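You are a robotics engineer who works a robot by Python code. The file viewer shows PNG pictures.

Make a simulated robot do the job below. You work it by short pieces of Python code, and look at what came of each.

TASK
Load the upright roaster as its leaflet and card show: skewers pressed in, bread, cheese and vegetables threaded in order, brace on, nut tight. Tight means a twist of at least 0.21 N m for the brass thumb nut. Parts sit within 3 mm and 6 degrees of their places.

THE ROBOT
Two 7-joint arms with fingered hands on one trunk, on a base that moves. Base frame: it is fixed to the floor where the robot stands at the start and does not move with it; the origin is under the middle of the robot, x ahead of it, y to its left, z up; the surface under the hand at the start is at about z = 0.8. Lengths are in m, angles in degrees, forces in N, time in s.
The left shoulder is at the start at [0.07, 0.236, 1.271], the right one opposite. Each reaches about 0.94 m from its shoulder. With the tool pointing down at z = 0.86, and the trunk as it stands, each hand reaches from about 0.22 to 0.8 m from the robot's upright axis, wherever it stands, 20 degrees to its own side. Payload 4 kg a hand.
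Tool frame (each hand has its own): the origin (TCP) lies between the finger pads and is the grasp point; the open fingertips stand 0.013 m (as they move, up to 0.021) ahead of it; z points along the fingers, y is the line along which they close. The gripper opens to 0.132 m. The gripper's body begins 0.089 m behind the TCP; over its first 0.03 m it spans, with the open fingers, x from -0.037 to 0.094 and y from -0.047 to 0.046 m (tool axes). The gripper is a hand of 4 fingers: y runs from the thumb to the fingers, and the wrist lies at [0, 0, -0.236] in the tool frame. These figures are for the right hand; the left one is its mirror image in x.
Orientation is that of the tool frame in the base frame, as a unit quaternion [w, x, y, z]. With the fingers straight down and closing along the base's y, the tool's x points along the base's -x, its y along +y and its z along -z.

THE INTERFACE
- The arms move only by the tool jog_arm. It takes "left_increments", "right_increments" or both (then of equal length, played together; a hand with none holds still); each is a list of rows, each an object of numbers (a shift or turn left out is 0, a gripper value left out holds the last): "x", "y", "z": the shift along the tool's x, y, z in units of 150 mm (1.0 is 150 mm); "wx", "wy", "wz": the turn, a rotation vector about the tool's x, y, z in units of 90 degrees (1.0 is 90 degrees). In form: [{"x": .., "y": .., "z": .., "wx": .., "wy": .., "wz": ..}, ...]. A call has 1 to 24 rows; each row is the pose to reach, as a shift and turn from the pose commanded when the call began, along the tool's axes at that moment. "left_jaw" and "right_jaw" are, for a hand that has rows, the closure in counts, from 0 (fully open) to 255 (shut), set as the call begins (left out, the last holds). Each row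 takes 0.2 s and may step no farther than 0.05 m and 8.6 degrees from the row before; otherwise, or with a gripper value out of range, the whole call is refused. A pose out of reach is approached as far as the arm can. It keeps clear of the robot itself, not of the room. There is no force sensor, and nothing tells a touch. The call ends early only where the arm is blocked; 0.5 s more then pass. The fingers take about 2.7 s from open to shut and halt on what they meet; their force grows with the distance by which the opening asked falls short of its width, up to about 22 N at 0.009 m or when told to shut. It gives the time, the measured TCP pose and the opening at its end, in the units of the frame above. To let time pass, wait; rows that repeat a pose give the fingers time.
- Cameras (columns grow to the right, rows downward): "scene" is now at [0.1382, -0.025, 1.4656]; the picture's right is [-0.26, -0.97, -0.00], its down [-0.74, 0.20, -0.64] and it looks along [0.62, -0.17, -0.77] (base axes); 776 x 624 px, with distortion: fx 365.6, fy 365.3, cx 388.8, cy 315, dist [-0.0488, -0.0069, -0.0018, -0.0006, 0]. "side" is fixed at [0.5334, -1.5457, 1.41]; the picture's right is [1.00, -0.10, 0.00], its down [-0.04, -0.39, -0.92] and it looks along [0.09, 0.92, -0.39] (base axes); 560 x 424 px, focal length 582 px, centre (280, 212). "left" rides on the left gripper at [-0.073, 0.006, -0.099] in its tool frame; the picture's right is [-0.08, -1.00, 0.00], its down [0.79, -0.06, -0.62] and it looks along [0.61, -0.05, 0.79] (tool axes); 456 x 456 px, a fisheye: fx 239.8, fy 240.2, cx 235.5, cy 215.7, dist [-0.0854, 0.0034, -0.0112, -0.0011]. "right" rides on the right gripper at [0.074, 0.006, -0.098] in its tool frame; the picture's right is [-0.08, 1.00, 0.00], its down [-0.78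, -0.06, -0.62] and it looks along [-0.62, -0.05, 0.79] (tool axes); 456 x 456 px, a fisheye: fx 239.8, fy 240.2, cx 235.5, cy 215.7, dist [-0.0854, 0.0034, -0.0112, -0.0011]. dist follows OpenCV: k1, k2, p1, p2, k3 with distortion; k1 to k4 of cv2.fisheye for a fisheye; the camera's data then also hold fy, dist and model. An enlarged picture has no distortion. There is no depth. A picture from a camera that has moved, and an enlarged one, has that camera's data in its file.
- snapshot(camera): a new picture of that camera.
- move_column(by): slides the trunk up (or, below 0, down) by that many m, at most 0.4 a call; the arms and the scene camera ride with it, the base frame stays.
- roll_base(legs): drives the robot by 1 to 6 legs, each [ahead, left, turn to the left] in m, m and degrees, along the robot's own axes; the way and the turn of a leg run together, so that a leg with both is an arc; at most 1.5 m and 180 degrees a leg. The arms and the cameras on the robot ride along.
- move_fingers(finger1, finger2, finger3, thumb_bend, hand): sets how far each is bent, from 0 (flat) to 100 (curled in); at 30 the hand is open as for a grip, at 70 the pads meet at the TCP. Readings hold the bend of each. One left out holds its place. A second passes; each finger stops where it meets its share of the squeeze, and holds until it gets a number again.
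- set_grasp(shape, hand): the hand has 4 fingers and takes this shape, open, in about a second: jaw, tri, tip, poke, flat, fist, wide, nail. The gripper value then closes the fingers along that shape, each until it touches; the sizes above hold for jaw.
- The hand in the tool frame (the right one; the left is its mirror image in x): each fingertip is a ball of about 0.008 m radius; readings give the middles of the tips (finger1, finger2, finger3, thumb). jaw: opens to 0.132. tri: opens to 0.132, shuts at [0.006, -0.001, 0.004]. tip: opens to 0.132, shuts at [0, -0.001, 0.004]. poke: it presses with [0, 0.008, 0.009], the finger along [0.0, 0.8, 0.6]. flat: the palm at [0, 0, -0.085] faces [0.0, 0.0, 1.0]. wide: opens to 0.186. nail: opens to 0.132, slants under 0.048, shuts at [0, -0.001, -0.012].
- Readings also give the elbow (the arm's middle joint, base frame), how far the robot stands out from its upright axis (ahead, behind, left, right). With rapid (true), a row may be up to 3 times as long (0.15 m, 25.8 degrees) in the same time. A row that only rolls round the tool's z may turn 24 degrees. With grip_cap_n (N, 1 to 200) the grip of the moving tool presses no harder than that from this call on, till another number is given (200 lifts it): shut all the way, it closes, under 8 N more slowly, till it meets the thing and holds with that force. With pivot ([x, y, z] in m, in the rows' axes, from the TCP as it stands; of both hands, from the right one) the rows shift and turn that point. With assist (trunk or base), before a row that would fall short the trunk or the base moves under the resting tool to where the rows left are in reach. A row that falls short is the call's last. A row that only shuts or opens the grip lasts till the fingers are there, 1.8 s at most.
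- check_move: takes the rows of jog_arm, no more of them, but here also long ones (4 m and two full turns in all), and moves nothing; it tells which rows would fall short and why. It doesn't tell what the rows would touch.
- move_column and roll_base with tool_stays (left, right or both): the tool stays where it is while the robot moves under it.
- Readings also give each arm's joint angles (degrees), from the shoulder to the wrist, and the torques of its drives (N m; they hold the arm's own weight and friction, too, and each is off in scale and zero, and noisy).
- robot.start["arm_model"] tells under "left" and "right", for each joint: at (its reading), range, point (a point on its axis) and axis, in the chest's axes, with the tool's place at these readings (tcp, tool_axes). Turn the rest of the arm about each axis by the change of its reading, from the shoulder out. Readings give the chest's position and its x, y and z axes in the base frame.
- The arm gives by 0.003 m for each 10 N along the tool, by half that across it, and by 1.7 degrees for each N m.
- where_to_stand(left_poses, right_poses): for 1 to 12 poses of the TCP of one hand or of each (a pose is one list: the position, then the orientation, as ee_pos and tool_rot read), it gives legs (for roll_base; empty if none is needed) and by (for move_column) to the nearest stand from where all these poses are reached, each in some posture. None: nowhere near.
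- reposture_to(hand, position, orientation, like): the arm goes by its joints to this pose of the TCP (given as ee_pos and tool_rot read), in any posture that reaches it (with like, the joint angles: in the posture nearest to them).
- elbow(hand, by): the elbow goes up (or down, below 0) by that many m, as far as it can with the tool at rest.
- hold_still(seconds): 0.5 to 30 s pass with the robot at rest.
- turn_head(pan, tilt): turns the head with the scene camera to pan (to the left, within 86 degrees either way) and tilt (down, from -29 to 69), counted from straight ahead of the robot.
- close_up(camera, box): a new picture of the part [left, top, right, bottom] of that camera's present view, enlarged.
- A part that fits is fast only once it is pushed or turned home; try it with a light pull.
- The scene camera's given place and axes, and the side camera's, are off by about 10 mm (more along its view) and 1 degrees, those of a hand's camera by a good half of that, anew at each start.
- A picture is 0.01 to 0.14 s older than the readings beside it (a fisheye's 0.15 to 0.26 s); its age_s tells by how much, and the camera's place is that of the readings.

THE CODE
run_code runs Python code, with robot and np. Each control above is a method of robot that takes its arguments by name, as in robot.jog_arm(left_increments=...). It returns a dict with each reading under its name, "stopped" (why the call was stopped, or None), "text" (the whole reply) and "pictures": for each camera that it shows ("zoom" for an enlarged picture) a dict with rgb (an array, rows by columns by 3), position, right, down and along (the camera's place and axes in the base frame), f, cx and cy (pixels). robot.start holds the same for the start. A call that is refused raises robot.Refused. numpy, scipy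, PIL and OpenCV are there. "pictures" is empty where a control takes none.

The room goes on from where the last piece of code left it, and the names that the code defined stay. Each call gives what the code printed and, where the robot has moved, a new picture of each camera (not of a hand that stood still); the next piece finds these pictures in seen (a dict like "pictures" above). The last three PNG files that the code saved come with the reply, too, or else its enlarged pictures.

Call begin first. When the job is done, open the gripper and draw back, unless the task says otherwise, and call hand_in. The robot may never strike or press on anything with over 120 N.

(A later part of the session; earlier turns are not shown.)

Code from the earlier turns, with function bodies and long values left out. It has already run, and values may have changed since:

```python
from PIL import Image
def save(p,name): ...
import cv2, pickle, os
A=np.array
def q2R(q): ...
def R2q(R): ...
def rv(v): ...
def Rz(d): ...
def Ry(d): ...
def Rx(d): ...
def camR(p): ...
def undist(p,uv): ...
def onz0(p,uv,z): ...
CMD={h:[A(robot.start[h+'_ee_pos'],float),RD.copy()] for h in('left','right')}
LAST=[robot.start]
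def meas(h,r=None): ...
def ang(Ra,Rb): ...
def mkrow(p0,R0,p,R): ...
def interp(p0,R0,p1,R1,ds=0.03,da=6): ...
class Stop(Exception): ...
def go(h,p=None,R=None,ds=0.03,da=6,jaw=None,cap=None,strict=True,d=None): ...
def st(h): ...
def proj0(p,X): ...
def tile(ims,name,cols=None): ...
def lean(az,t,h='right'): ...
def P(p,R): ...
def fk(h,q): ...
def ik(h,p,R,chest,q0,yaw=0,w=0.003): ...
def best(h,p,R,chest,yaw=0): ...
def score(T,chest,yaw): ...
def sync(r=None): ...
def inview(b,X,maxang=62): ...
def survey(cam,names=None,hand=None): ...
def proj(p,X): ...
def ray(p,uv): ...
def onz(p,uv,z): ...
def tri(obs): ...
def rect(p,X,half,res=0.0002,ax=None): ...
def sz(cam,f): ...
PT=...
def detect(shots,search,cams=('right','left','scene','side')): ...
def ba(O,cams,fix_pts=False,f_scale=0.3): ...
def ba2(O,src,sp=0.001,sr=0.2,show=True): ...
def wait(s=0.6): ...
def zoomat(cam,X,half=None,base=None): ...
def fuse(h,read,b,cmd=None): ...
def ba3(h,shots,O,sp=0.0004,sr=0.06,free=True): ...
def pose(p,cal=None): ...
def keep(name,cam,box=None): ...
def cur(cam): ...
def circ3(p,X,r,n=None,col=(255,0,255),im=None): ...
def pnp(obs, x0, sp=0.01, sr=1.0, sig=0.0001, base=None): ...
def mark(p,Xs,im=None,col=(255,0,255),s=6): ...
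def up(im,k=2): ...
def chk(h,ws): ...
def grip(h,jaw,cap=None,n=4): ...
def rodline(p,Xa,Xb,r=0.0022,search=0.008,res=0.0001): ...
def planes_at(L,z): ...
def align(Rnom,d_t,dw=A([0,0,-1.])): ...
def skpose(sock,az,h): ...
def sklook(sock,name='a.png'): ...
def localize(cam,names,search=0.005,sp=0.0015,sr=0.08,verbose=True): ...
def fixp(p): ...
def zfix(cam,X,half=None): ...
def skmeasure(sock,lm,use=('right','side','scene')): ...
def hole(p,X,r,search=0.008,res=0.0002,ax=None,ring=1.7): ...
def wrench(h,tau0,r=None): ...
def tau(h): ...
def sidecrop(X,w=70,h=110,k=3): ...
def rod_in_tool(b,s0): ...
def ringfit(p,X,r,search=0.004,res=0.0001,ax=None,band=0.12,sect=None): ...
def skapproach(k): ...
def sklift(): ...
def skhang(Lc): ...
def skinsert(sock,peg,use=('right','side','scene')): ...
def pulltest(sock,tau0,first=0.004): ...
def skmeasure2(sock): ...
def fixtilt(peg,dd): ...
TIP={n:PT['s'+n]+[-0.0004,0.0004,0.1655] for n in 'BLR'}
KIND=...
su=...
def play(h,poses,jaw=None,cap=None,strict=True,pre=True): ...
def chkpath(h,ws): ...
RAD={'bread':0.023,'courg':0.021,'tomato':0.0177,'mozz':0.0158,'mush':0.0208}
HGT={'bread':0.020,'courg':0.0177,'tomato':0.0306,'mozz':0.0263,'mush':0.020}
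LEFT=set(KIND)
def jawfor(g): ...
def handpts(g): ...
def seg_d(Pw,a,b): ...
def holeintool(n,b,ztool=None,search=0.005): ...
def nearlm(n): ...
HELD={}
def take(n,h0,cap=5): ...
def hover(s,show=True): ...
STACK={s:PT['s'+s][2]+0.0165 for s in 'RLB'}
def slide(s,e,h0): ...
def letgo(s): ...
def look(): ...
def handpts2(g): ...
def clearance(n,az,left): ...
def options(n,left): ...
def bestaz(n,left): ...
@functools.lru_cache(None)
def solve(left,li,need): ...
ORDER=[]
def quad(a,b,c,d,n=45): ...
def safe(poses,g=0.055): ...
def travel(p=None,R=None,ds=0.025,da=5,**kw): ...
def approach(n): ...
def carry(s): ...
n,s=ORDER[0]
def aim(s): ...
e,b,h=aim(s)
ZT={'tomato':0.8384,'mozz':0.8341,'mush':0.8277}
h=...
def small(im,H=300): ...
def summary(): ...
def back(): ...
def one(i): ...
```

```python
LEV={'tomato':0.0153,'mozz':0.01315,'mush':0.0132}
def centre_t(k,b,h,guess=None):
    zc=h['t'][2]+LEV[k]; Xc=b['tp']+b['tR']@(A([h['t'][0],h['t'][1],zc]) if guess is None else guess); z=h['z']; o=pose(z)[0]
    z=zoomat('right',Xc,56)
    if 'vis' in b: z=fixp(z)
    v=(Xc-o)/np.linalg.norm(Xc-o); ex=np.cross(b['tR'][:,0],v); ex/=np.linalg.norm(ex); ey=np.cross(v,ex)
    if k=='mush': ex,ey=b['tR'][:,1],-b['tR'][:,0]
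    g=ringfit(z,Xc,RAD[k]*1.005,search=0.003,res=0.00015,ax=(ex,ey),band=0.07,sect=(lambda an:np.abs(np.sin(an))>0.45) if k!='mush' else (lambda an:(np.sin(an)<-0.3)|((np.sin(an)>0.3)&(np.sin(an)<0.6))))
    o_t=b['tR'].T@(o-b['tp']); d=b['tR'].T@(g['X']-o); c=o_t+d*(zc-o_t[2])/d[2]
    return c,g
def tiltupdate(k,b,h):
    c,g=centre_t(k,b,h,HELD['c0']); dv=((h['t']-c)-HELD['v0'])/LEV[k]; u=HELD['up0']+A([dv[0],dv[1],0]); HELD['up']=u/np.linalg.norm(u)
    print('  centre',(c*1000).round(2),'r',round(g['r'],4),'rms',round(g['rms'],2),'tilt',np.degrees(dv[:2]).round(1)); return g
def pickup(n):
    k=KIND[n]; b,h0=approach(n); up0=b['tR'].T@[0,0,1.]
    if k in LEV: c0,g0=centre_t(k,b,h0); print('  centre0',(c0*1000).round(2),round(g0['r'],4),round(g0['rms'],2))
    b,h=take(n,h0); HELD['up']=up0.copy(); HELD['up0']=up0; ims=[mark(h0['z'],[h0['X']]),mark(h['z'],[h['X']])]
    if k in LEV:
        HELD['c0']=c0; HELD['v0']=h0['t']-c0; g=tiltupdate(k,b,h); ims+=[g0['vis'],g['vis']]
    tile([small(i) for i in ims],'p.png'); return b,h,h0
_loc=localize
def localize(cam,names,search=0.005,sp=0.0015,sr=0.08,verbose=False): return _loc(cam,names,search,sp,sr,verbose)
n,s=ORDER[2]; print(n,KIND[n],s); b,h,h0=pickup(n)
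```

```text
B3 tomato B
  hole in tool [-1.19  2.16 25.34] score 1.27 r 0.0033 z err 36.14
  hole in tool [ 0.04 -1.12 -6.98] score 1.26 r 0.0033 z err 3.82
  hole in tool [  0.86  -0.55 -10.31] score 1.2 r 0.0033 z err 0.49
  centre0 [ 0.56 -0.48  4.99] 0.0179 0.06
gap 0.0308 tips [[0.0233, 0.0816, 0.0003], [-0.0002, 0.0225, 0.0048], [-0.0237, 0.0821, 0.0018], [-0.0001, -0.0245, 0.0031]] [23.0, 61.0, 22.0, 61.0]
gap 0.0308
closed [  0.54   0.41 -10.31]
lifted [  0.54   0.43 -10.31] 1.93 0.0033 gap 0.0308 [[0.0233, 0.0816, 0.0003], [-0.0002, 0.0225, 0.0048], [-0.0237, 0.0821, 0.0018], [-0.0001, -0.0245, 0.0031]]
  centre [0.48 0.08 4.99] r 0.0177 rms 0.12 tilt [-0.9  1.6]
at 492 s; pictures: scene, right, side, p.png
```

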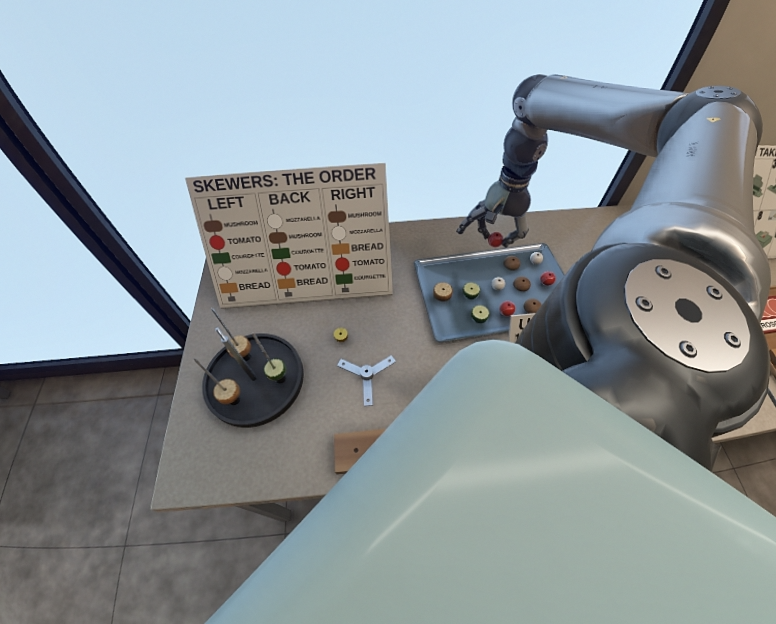

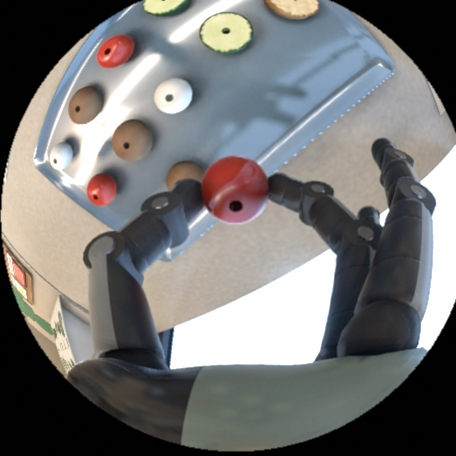

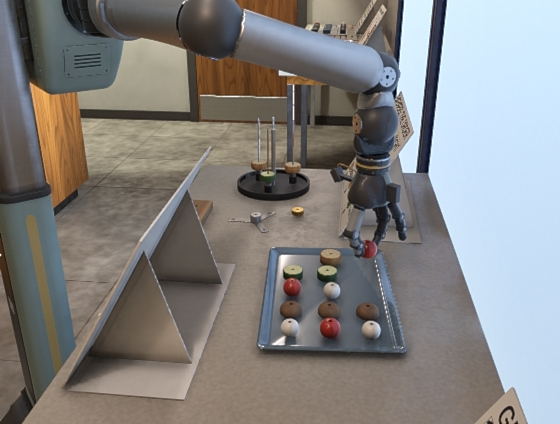

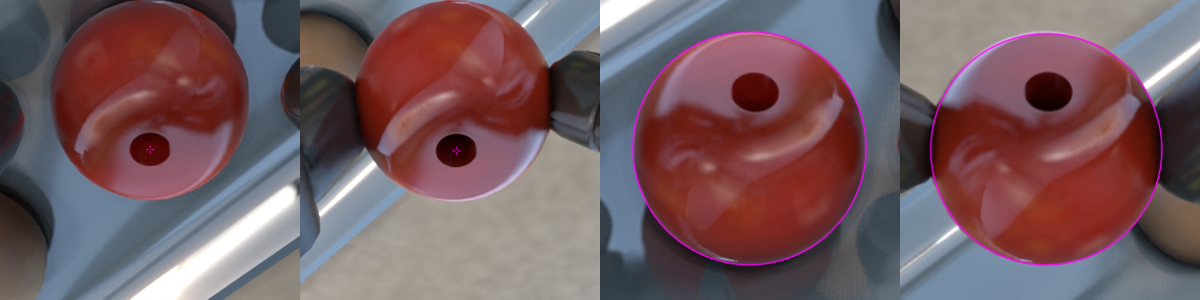

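```python
def level(s):
    k=HELD['k']; b=cur('right'); h=holeintool(None,b,HELD['top'][2]); HELD['top']=h['t'].copy()
    if k in LEV: tiltupdate(k,b,h)
    p0,R0=CMD['right']; u=b['tR']@HELD['up']; t=np.degrees(np.arccos(u[2]))
    if t>9: raise Stop('tilted %.1f'%t)
    if t>1.0:
        W=rv(np.cross(u,[0,0,1.])); bot=p0+R0@(HELD['top']-HELD['up']*HGT[k]); go('right',bot+W@(p0-bot),W@R0); wait()
def aim(s):
    level(s); k=HELD['k']
    for it in range(4):
        if k in LEV and it>0:
            b=cur('right'); tiltupdate(k,b,holeintool(None,b,HELD['top'][2]))
        e,b,h=hover(s,it>0)
        if it>0 and np.hypot(*e[:2])<0.0007 or it==3: break
        if np.hypot(*e[:2])>0.006: raise Stop('far off')
        g=1 if it==0 else 0.75
        go('right',d=[-g*e[0],-g*e[1],(0.0045 if it==0 else 0.003)-e[2]],ds=0.003); wait()
    if np.hypot(*e[:2])>0.0011 or HELD['res'].max()>1.5: raise Stop('not aligned')
    return e,b,h
def slide(s,e,h0):
    k=HELD['k']; z0=CMD['right'][0][2]-e[2]
    t=TIP[s]; tcp_off=HELD['top'][2]+HGT[k]
    zend=max(STACK[s]+0.0015,0.926-tcp_off); depth=t[2]-zend; tau0=tau('right'); ims=[]
    for dz in [0.005,0.011,HGT[k]+0.008,depth]:
        dz=min(dz,depth); p=CMD['right'][0].copy(); p[2]=z0-dz; go('right',p,ds=0.002 if dz<0.012 else 0.004); r=wait(); F,M=wrench('right',tau0)
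        b=cur('right'); z=zoomat('right',b['tp']+b['tR']@HELD['top'],50); ims.append(mark(z,[b['tp']+b['tR']@h0['t']])); sh=np.zeros(3)
        if dz<0.012:
            h=hole(z,b['tp']+b['tR']@HELD['top'],0.0032,0.006,res=0.0001,ring=1.5); sh=(b['tR'].T@(h['X']-b['tp'])-h0['t'])*1000
        print('  slide',round(dz,4),F.round(1),sh[:2].round(1),r['right_finger_gap'])
        if F[2]>4 or np.abs(sh).max()>2.2: tile(ims,'b.png'); raise Stop('resistance')
    tile(ims,'b.png'); return zend
def grip(h,jaw,cap=None,n=4):
    r=play(h,[CMD[h]]*n,jaw=jaw,cap=cap); r=wait(0.5); return r
def take(n,h0,cap=5):
    k=KIND[n]; r=grip('right',jawfor(2*RAD[k]-0.012),cap=cap,n=8); r=wait(0.6)
    go('right',d=[0,0,0.016],ds=0.004); go('right',d=[0,0,0.07],ds=0.015); r=wait(); LEFT.discard(n)
    b=cur('right'); h=holeintool(n,b,h0['t'][2]); print('  lifted',(h['t']*1000).round(2),round(h['score'],2),round(h['r'],5),'gap',r['right_finger_gap'])
    HELD.update(n=n,k=k,top=h['t'].copy(),up=b['tR'].T@[0,0,1.]); return b,h
def place(s):
    carry(s); e,b,h=aim(s); slide(s,e,h); letgo(s); back(); look(); summary()
def one(i):
    n,s=ORDER[i]; print('==',n,KIND[n],s); b,h,h0=pickup(n)
    if h['score']<0.2 or np.abs(h['t']-h0['t']).max()>0.0022: raise Stop('shifted in the pinch')
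    os.remove('p.png'); place(s)
place(s)
```

```text
centre [ 0.32 -0.16  4.99] r 0.0178 rms 0.09 tilt [0.  0.9]
in tool [  0.62   0.01 -10.3 ] ['hand', 'scene'] [0.33 0.17] X-hand [ 0.43 -0.41 -1.21] bottom - tip [-0.64 -2.13  3.84]
  centre [ 0.29 -0.15  5.  ] r 0.0178 rms 0.13 tilt [0.1 0.9]
in tool [  0.62   0.01 -10.3 ] ['hand', 'scene'] [0.13 0.06] X-hand [ 0.1  -0.12 -0.38] bottom - tip [-0.12 -0.19  5.53]
  slide 0.005 [-0.3  0.2 -0.2] [0. 0.] 0.0304
  slide 0.011 [ 0.6  0.5 -0.2] [0. 0.] 0.0304
  slide 0.0386 [0.5 1.1 0.5] [0. 0.] 0.0304
  slide 0.0903 [ 0.9  1.  -0.3] [0. 0.] 0.0304
at 530 s; pictures: scene, right, side, s.png
```

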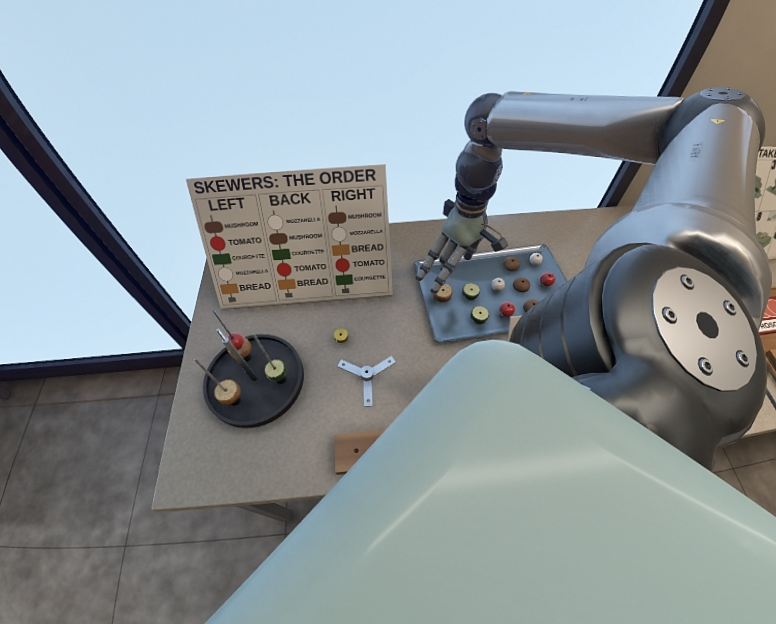

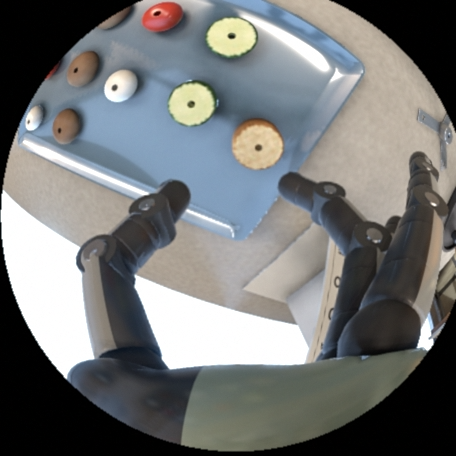

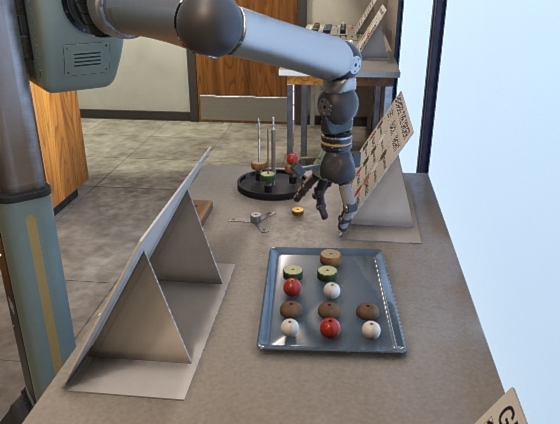

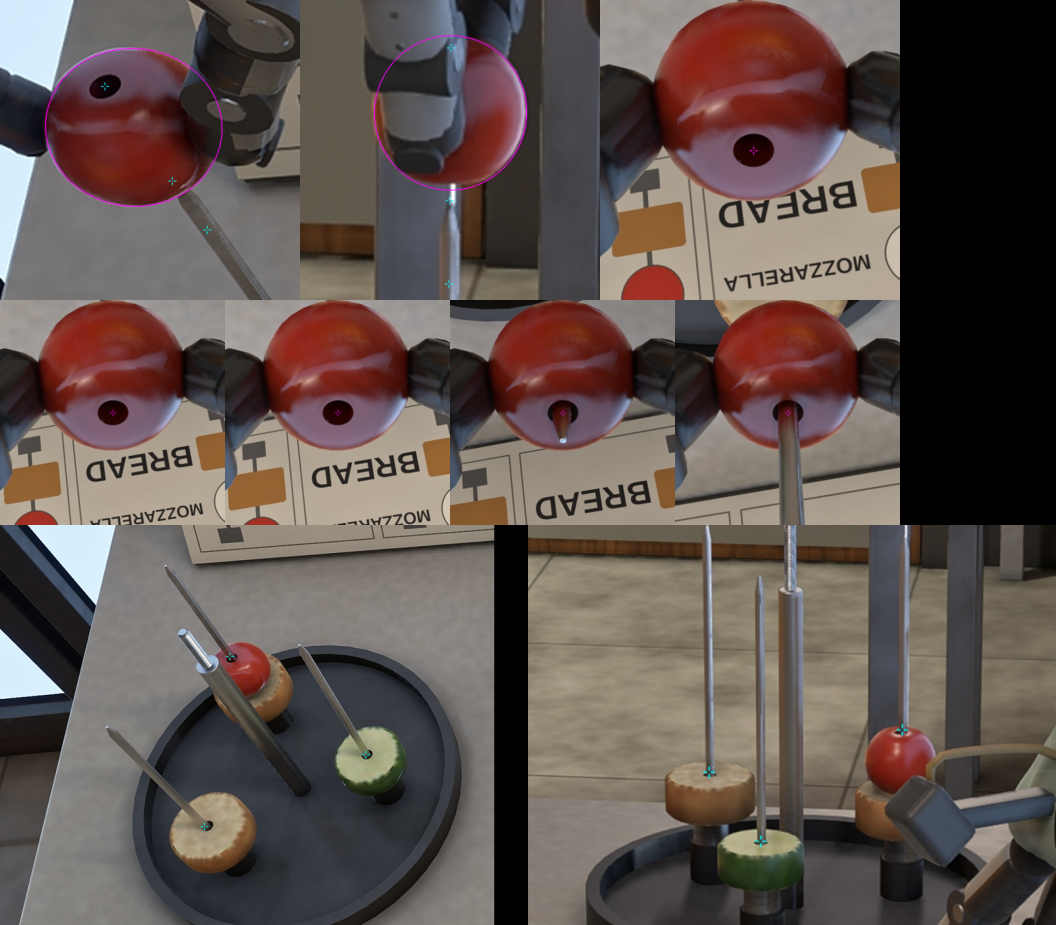

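```python
one(3)
```

```text
== F3 tomato R
  hole in tool [ 0.6  -2.87 25.64] score 0.94 r 0.0033 z err 36.44
  hole in tool [ 0.7  -0.07 -6.66] score 0.94 r 0.0033 z err 4.14
  hole in tool [  1.05   0.36 -10.99] score 0.93 r 0.0033 z err -0.19
  hole in tool [  0.35  -0.95 -11.25] score 0.96 r 0.0033 z err -0.45
  centre0 [ 0.02 -0.96  4.05] 0.0178 0.03
  lifted [  0.14   0.22 -11.25] 1.36 0.00331 gap 0.0319
  centre [-0.17  0.11  4.05] r 0.0178 rms 0.04 tilt [-0.1  0.4]
  centre [-0.4   0.08  4.04] r 0.0178 rms 0.07 tilt [-0.   0.3]
in tool [ -0.08   0.17 -11.26] ['hand', 'scene', 'side'] [0.78 0.15 0.22] X-hand [-0.22  0.43 -1.5 ] bottom - tip [-0.66 -0.18  4.07]
  centre [-0.39  0.08  4.04] r 0.0178 rms 0.07 tilt [-0.1  0.3]
in tool [ -0.08   0.17 -11.26] ['hand', 'scene', 'side'] [0.76 0.15 0.23] X-hand [-0.06  0.57 -1.8 ] bottom - tip [ 0.01 -0.04  4.46]
  slide 0.005 [-0.   1.4 -0.2] [ 0. -0.] 0.0319
  slide 0.011 [0.8 0.9 0.3] [ 0. -0.] 0.0319
  slide 0.0386 [-0.1  1.8 -0.6] [0. 0.] 0.0319
  slide 0.0894 [ 1.4  2.9 -1.7] [0. 0.] 0.0319
at 583 s; pictures: scene, side, s.png
```

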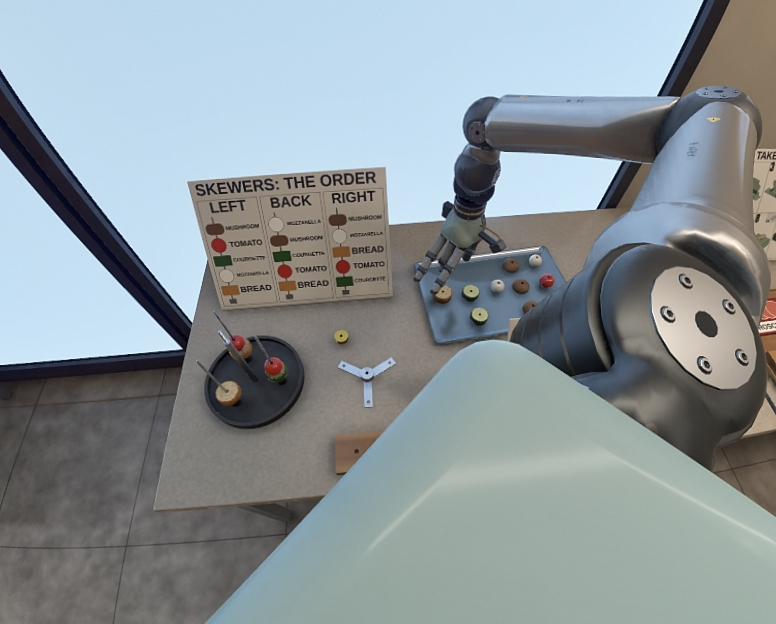

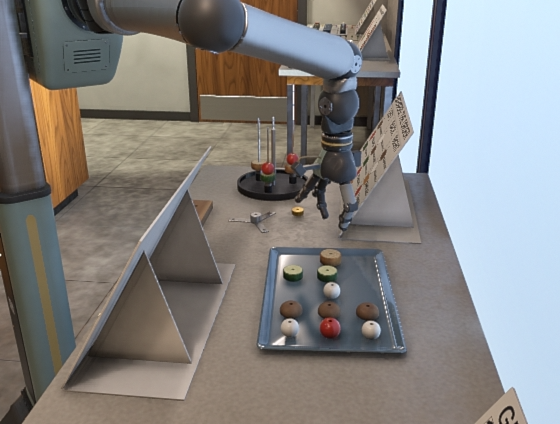

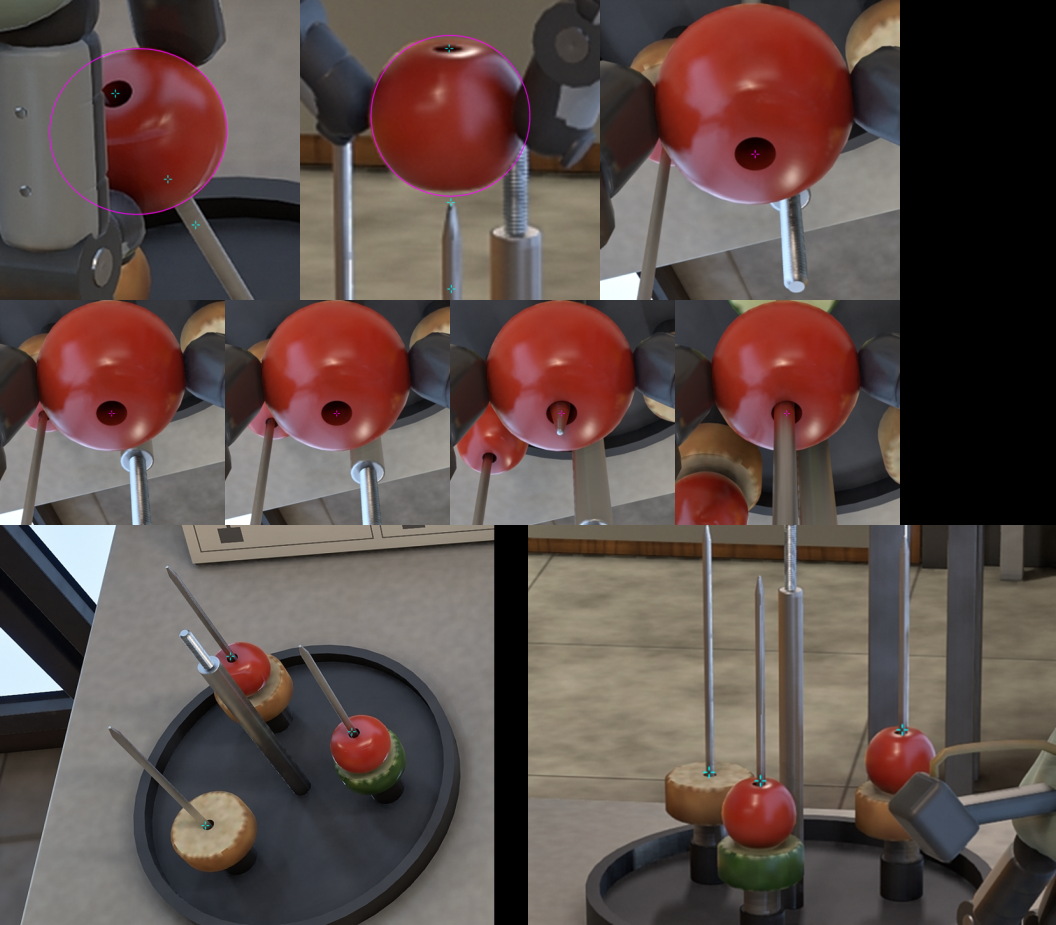

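```python
one(4)
```

```text
== M3 mozz L
  hole in tool [-0.66  1.82 28.53] score 0.71 r 0.0033 z err 37.43
  hole in tool [-0.59 -1.04 -5.19] score 0.67 r 0.0033 z err 3.71
  hole in tool [ 0.18 -1.15 -8.74] score 0.66 r 0.0033 z err 0.16
  centre0 [-0.02 -1.2   4.41] 0.0159 0.03
  lifted [-0.07  0.05 -8.74] 1.35 0.00334 gap 0.0265
  centre [-0.24 -0.04  4.41] r 0.016 rms 0.05 tilt [-0.1  0.2]
  centre [-0.48  0.18  4.41] r 0.0159 rms 0.04 tilt [0.1 0.8]
in tool [-0.28  0.41 -8.74] ['hand', 'scene'] [0.49 0.22] X-hand [ 0.08 -0.32 -0.94] bottom - tip [ 0.07 -1.47  3.56]
  centre [-0.49  0.18  4.41] r 0.0159 rms 0.03 tilt [0.1 0.8]
in tool [-0.28  0.41 -8.74] ['hand', 'scene'] [0.44 0.2 ] X-hand [ 0.23 -0.37 -1.04] bottom - tip [ 0.28 -0.95  4.77]
  centre [-0.48  0.19  4.41] r 0.0159 rms 0.05 tilt [0.  0.8]
in tool [-0.28  0.41 -8.74] ['hand', 'scene'] [0.29 0.13] X-hand [ 0.13 -0.23 -0.66] bottom - tip [-0.25  0.84  2.98]
  centre [-0.48  0.19  4.41] r 0.0159 rms 0.03 tilt [0.  0.7]
in tool [-0.28  0.41 -8.74] ['hand', 'scene'] [0.4  0.19] X-hand [ 0.34 -0.41 -1.11] bottom - tip [-0.25 -0.25  2.79]
  slide 0.005 [-0.3 -0.2 -0.6] [ 0. -0.] 0.0263
  slide 0.011 [ 0.1  0.6 -0.6] [ 0. -0.] 0.0263
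  slide 0.0343 [ 0.2  0.7 -0.2] [0. 0.] 0.0263
  slide 0.0877 [ 1.6  1.3 -0.5] [0. 0.] 0.0263
at 639 s; pictures: scene, side, s.png
```

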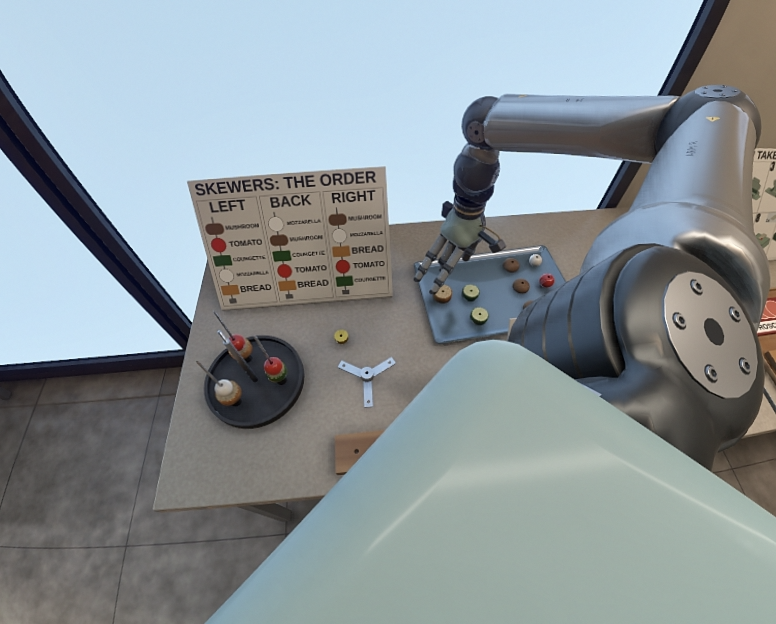

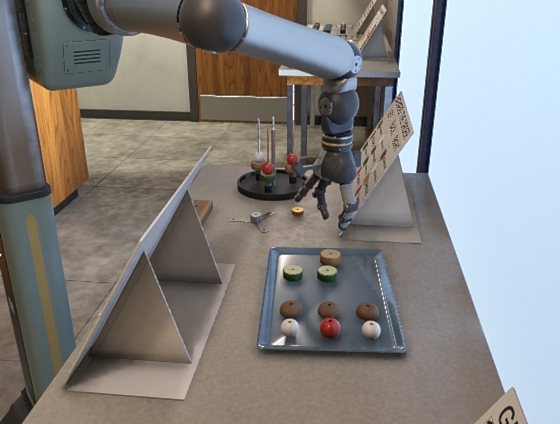

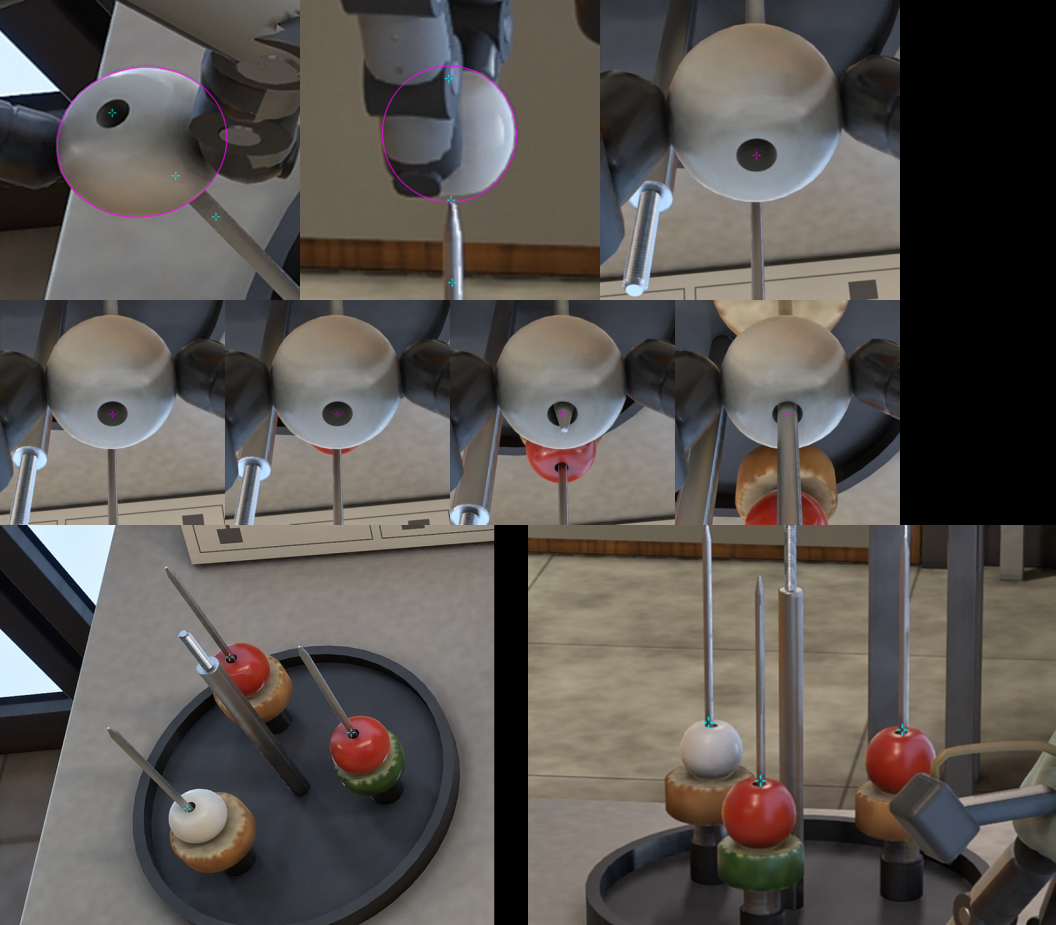

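```python
one(5)
```

```text
== F2 courg L
  hole in tool [-1.99  0.36 32.22] score 1.83 r 0.0033 z err 35.55
  hole in tool [ 0.72 -0.76  1.11] score 1.78 r 0.0033 z err 4.44
  hole in tool [ 0.05 -1.07 -3.  ] score 1.72 r 0.0033 z err 0.33
  hole in tool [ 0.22 -0.32 -4.09] score 1.73 r 0.0033 z err -0.76
  lifted [ 0.19 -0.64 -4.09] 1.51 0.00334 gap 0.0357
in tool [ 0.06 -0.53 -4.09] ['hand', 'scene'] [0.36 0.16] X-hand [ 0.02 -0.22 -0.67] bottom - tip [-0.87 -0.7   4.34]
in tool [ 0.06 -0.53 -4.09] ['hand', 'scene'] [0.3  0.14] X-hand [ 0.22 -0.3  -0.83] bottom - tip [ 0.24 -0.78  4.59]
in tool [ 0.06 -0.53 -4.09] ['hand', 'scene'] [0.28 0.11] X-hand [-0.34  0.06  0.01] bottom - tip [ 0.01 -0.96  3.15]
in tool [ 0.06 -0.53 -4.09] ['hand', 'scene'] [0.33 0.14] X-hand [-0.31  0.   -0.14] bottom - tip [ 0.11 -0.94  3.05]
  slide 0.005 [ 0.2  0.7 -0.3] [-0.  0.] 0.0357
  slide 0.011 [-0.2  0.9 -0.3] [-0.  0.] 0.0357
  slide 0.0257 [ 0.4  0.4 -0.4] [0. 0.] 0.0357
  slide 0.0838 [ 0.7  0.5 -0.5] [0. 0.] 0.0357
at 692 s; pictures: scene, right, side, s.png
```

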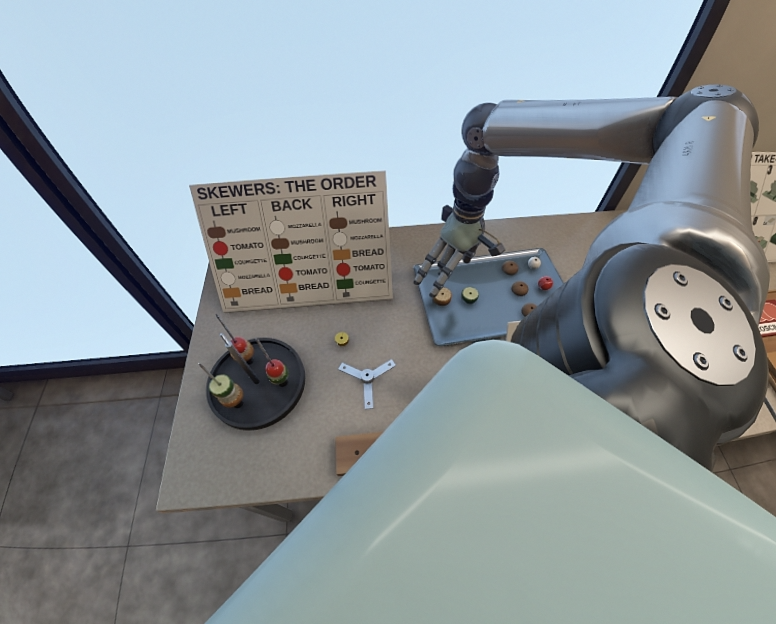

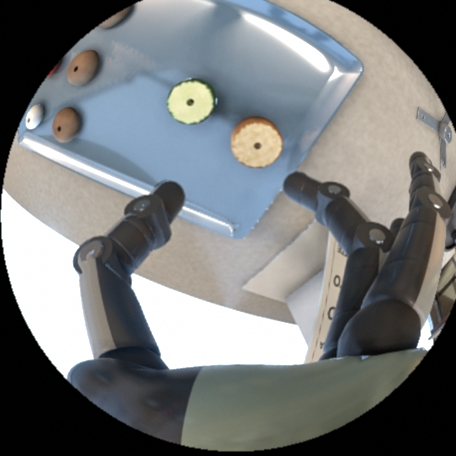

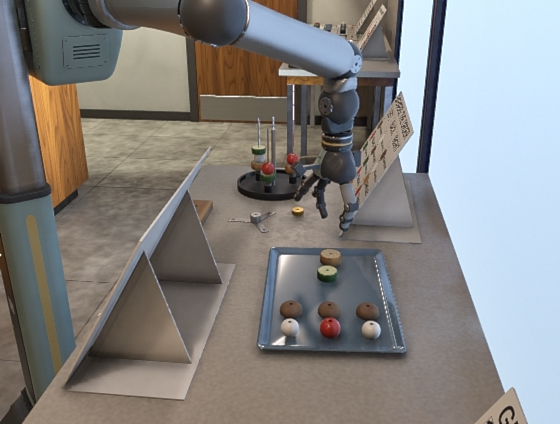

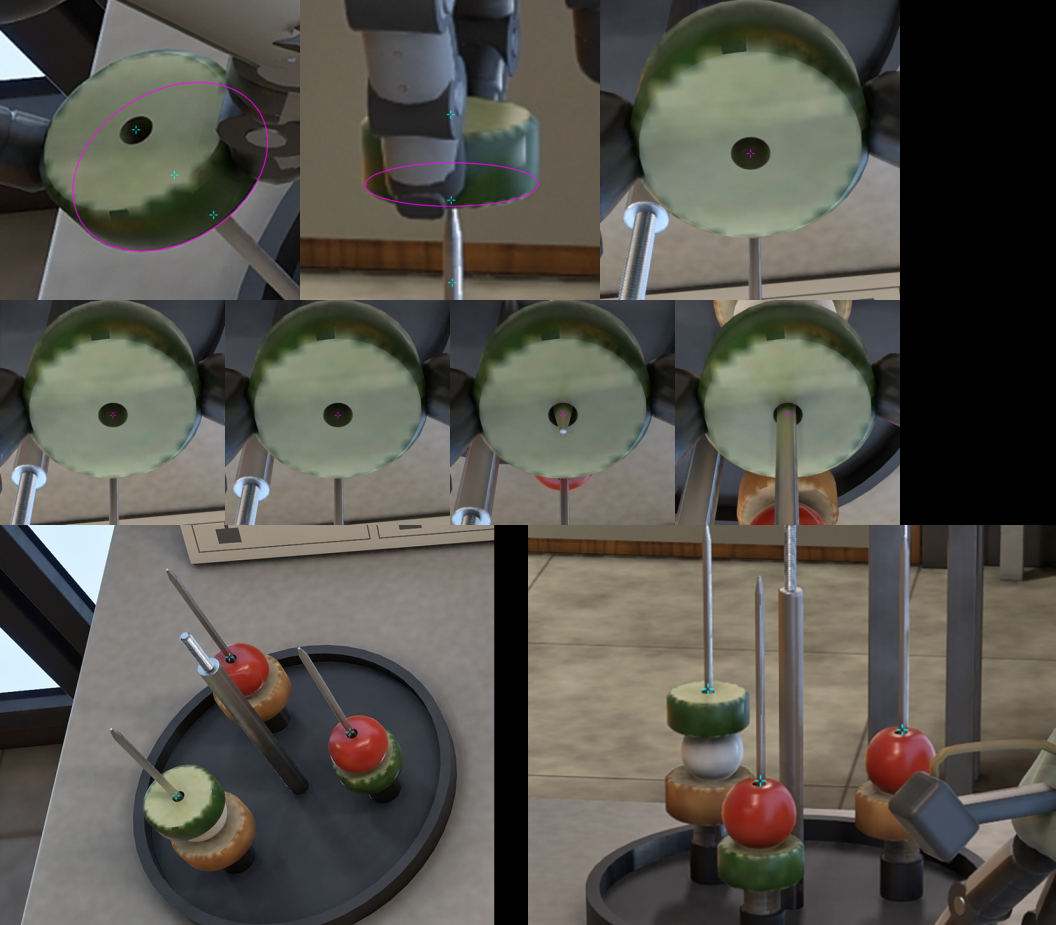

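```python
one(6); print(LAST[0]['chest position'])
```

```text
== M2 courg B
  hole in tool [-0.68 -0.9  32.36] score 0.73 r 0.0033 z err 35.75
  hole in tool [-0.43 -1.14  0.57] score 0.75 r 0.0034 z err 3.96
  hole in tool [ 0.74 -0.09 -3.52] score 0.74 r 0.0034 z err -0.13
  lifted [ 0.79 -0.31 -3.52] 1.31 0.00336 gap 0.0357
in tool [ 0.83  0.01 -3.53] ['hand', 'scene'] [0.27 0.12] X-hand [-0.18  0.03 -0.22] bottom - tip [-0.18 -1.32  4.21]
in tool [ 0.83  0.01 -3.53] ['hand', 'scene'] [0.26 0.11] X-hand [-0.1  -0.02 -0.32] bottom - tip [-0.46 -0.27  4.54]
  slide 0.005 [-0.3  0.6 -1. ] [-0.  0.] 0.0346
  slide 0.011 [ 0.6  0.4 -0.8] [-0.  0.] 0.0346
  slide 0.0257 [ 0.2  0.9 -0.3] [0. 0.] 0.0347
  slide 0.0842 [ 0.8  0.8 -0.2] [0. 0.] 0.0347
[0.1366, -0.1592, 1.3417]
at 742 s; pictures: scene, side, s.png
```

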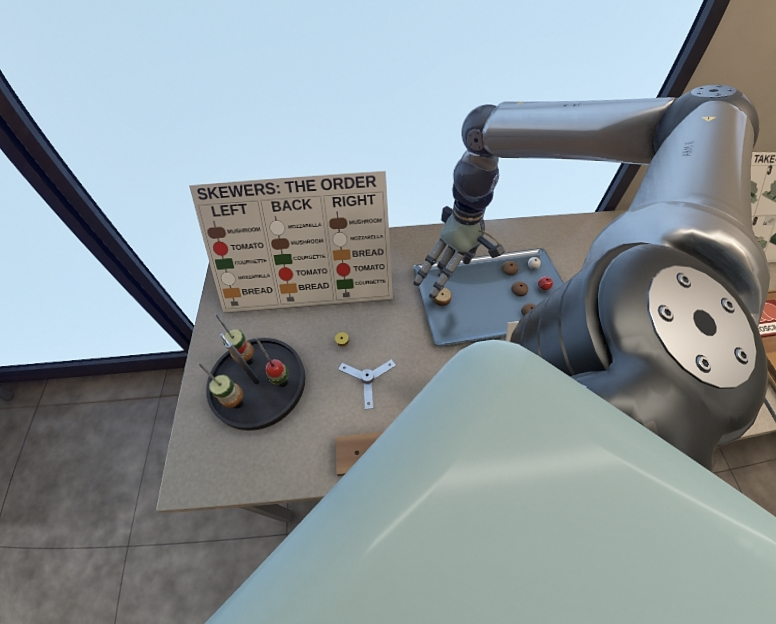

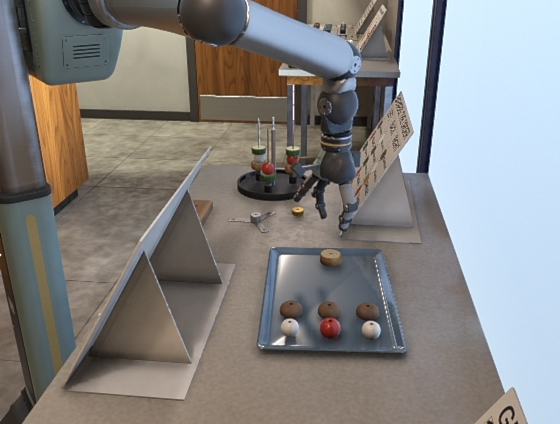

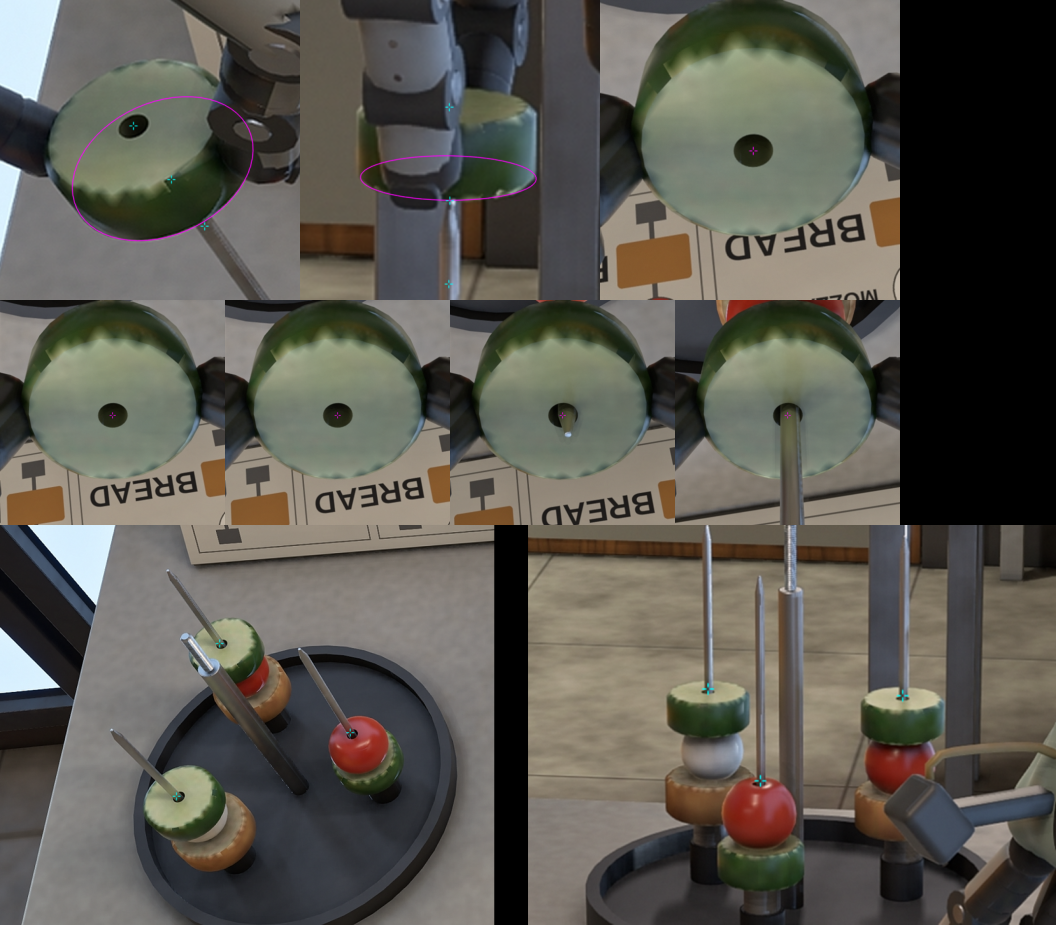

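```python
def nearlm(n):
    o=sorted([m for m in list(LEFT)+['nut','hub'] if m!=n],key=lambda m:np.linalg.norm(PT[m]-PT[n]))[:4]; return o
one(7)
```

```text
== M1 bread R
  hole in tool [ 0.78 -2.29 29.33] score 0.69 r 0.0033 z err 34.59
  hole in tool [-0.09  0.05  0.5 ] score 0.58 r 0.0034 z err 5.76
  hole in tool [ 0.57 -1.28 -5.41] score 0.54 r 0.0034 z err -0.15
  hole in tool [ 0.55 -1.15 -5.24] score 0.54 r 0.0034 z err 0.02
  lifted [ 0.14 -0.21 -5.24] 1.05 0.00338 gap 0.0405
in tool [-0.07  0.06 -5.24] ['hand', 'scene', 'side'] [1.   0.24 0.24] X-hand [-0.47 -0.51 -0.76] bottom - tip [-0.89 -1.43  4.93]
in tool [-0.07  0.06 -5.24] ['hand', 'scene', 'side'] [1.12 0.3  0.25] X-hand [-0.35 -0.6  -0.98] bottom - tip [0.39 0.23 4.45]
  slide 0.005 [ 0.7  1.  -0.9] [-0.  0.] 0.0391
  slide 0.011 [ 0.6  0.6 -0.7] [-0.  0.] 0.0392
  slide 0.028 [0.5 0.8 0. ] [0. 0.] 0.0392
  slide 0.0848 [ 0.9  1.6 -0.8] [0. 0.] 0.0392
at 795 s; pictures: scene, right, side, s.png
```

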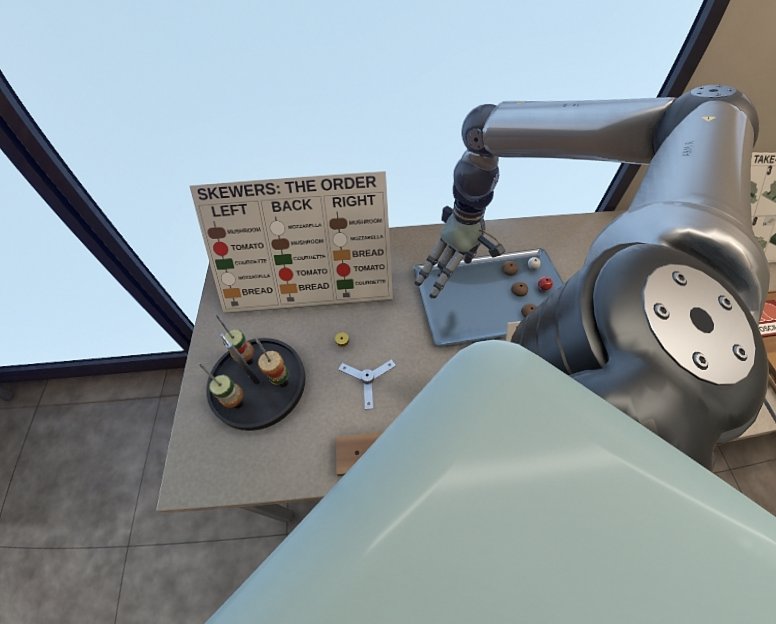

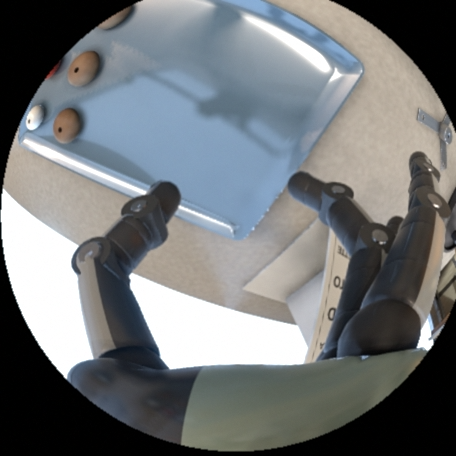

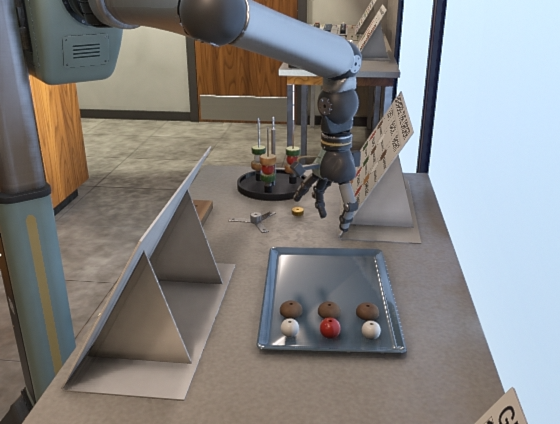

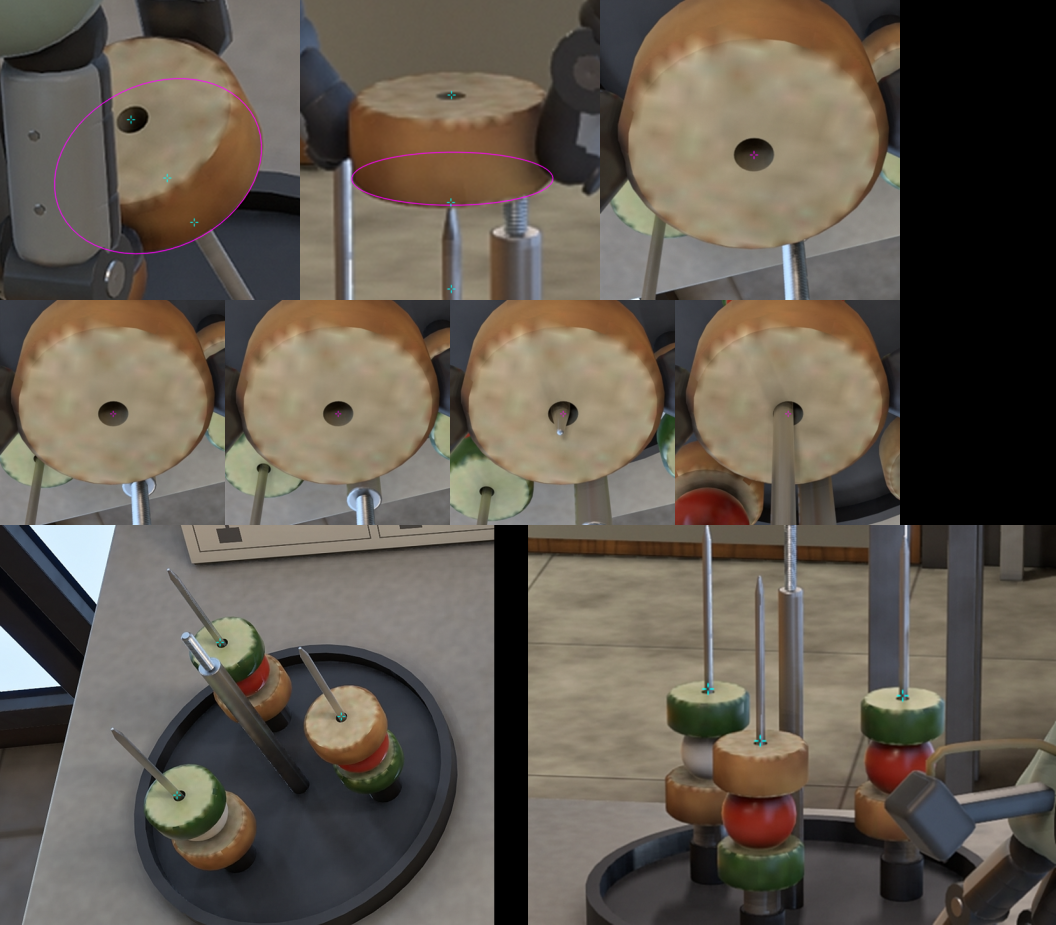

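```python
n,s=ORDER[8]; print(n,KIND[n],s); b,h,h0=pickup(n); st('right'); Image.fromarray(sidecrop(h['X'],110,80,3)).save('q.png')
```

```text
B4 mush B
  hole in tool [-0.55 -2.45 29.9 ] score 1.41 r 0.0033 z err 35.79
  hole in tool [-0.29  0.29 -1.27] score 1.26 r 0.0033 z err 4.63
  hole in tool [ 0.51 -1.03 -5.75] score 1.23 r 0.0033 z err 0.14
  centre0 [ 0.45 -1.11  7.45] 0.0219 0.28
  lifted [ 3.17  0.32 -5.76] 1.32 0.00321 gap 0.0324
  centre [4.99 0.19 7.44] r 0.0194 rms 0.04 tilt [-8.1  0.2]
right t 811.0 meas [ 0.7724 -0.6553  0.9055] err mm [-1.  -1.8 -1.9] deg [-0.22 -0.06 -0.09] gap 0.0324 q [89.0, 90.4, -115.5, 64.6, -65.5, 10.8, -23.2] elb [0.5057, -0.6128, 1.3308] tau [6.52, -0.3, 4.02, -0.52, -0.39, 0.09, 0.34]
at 811 s; pictures: scene, right, side, p.png, q.png
```

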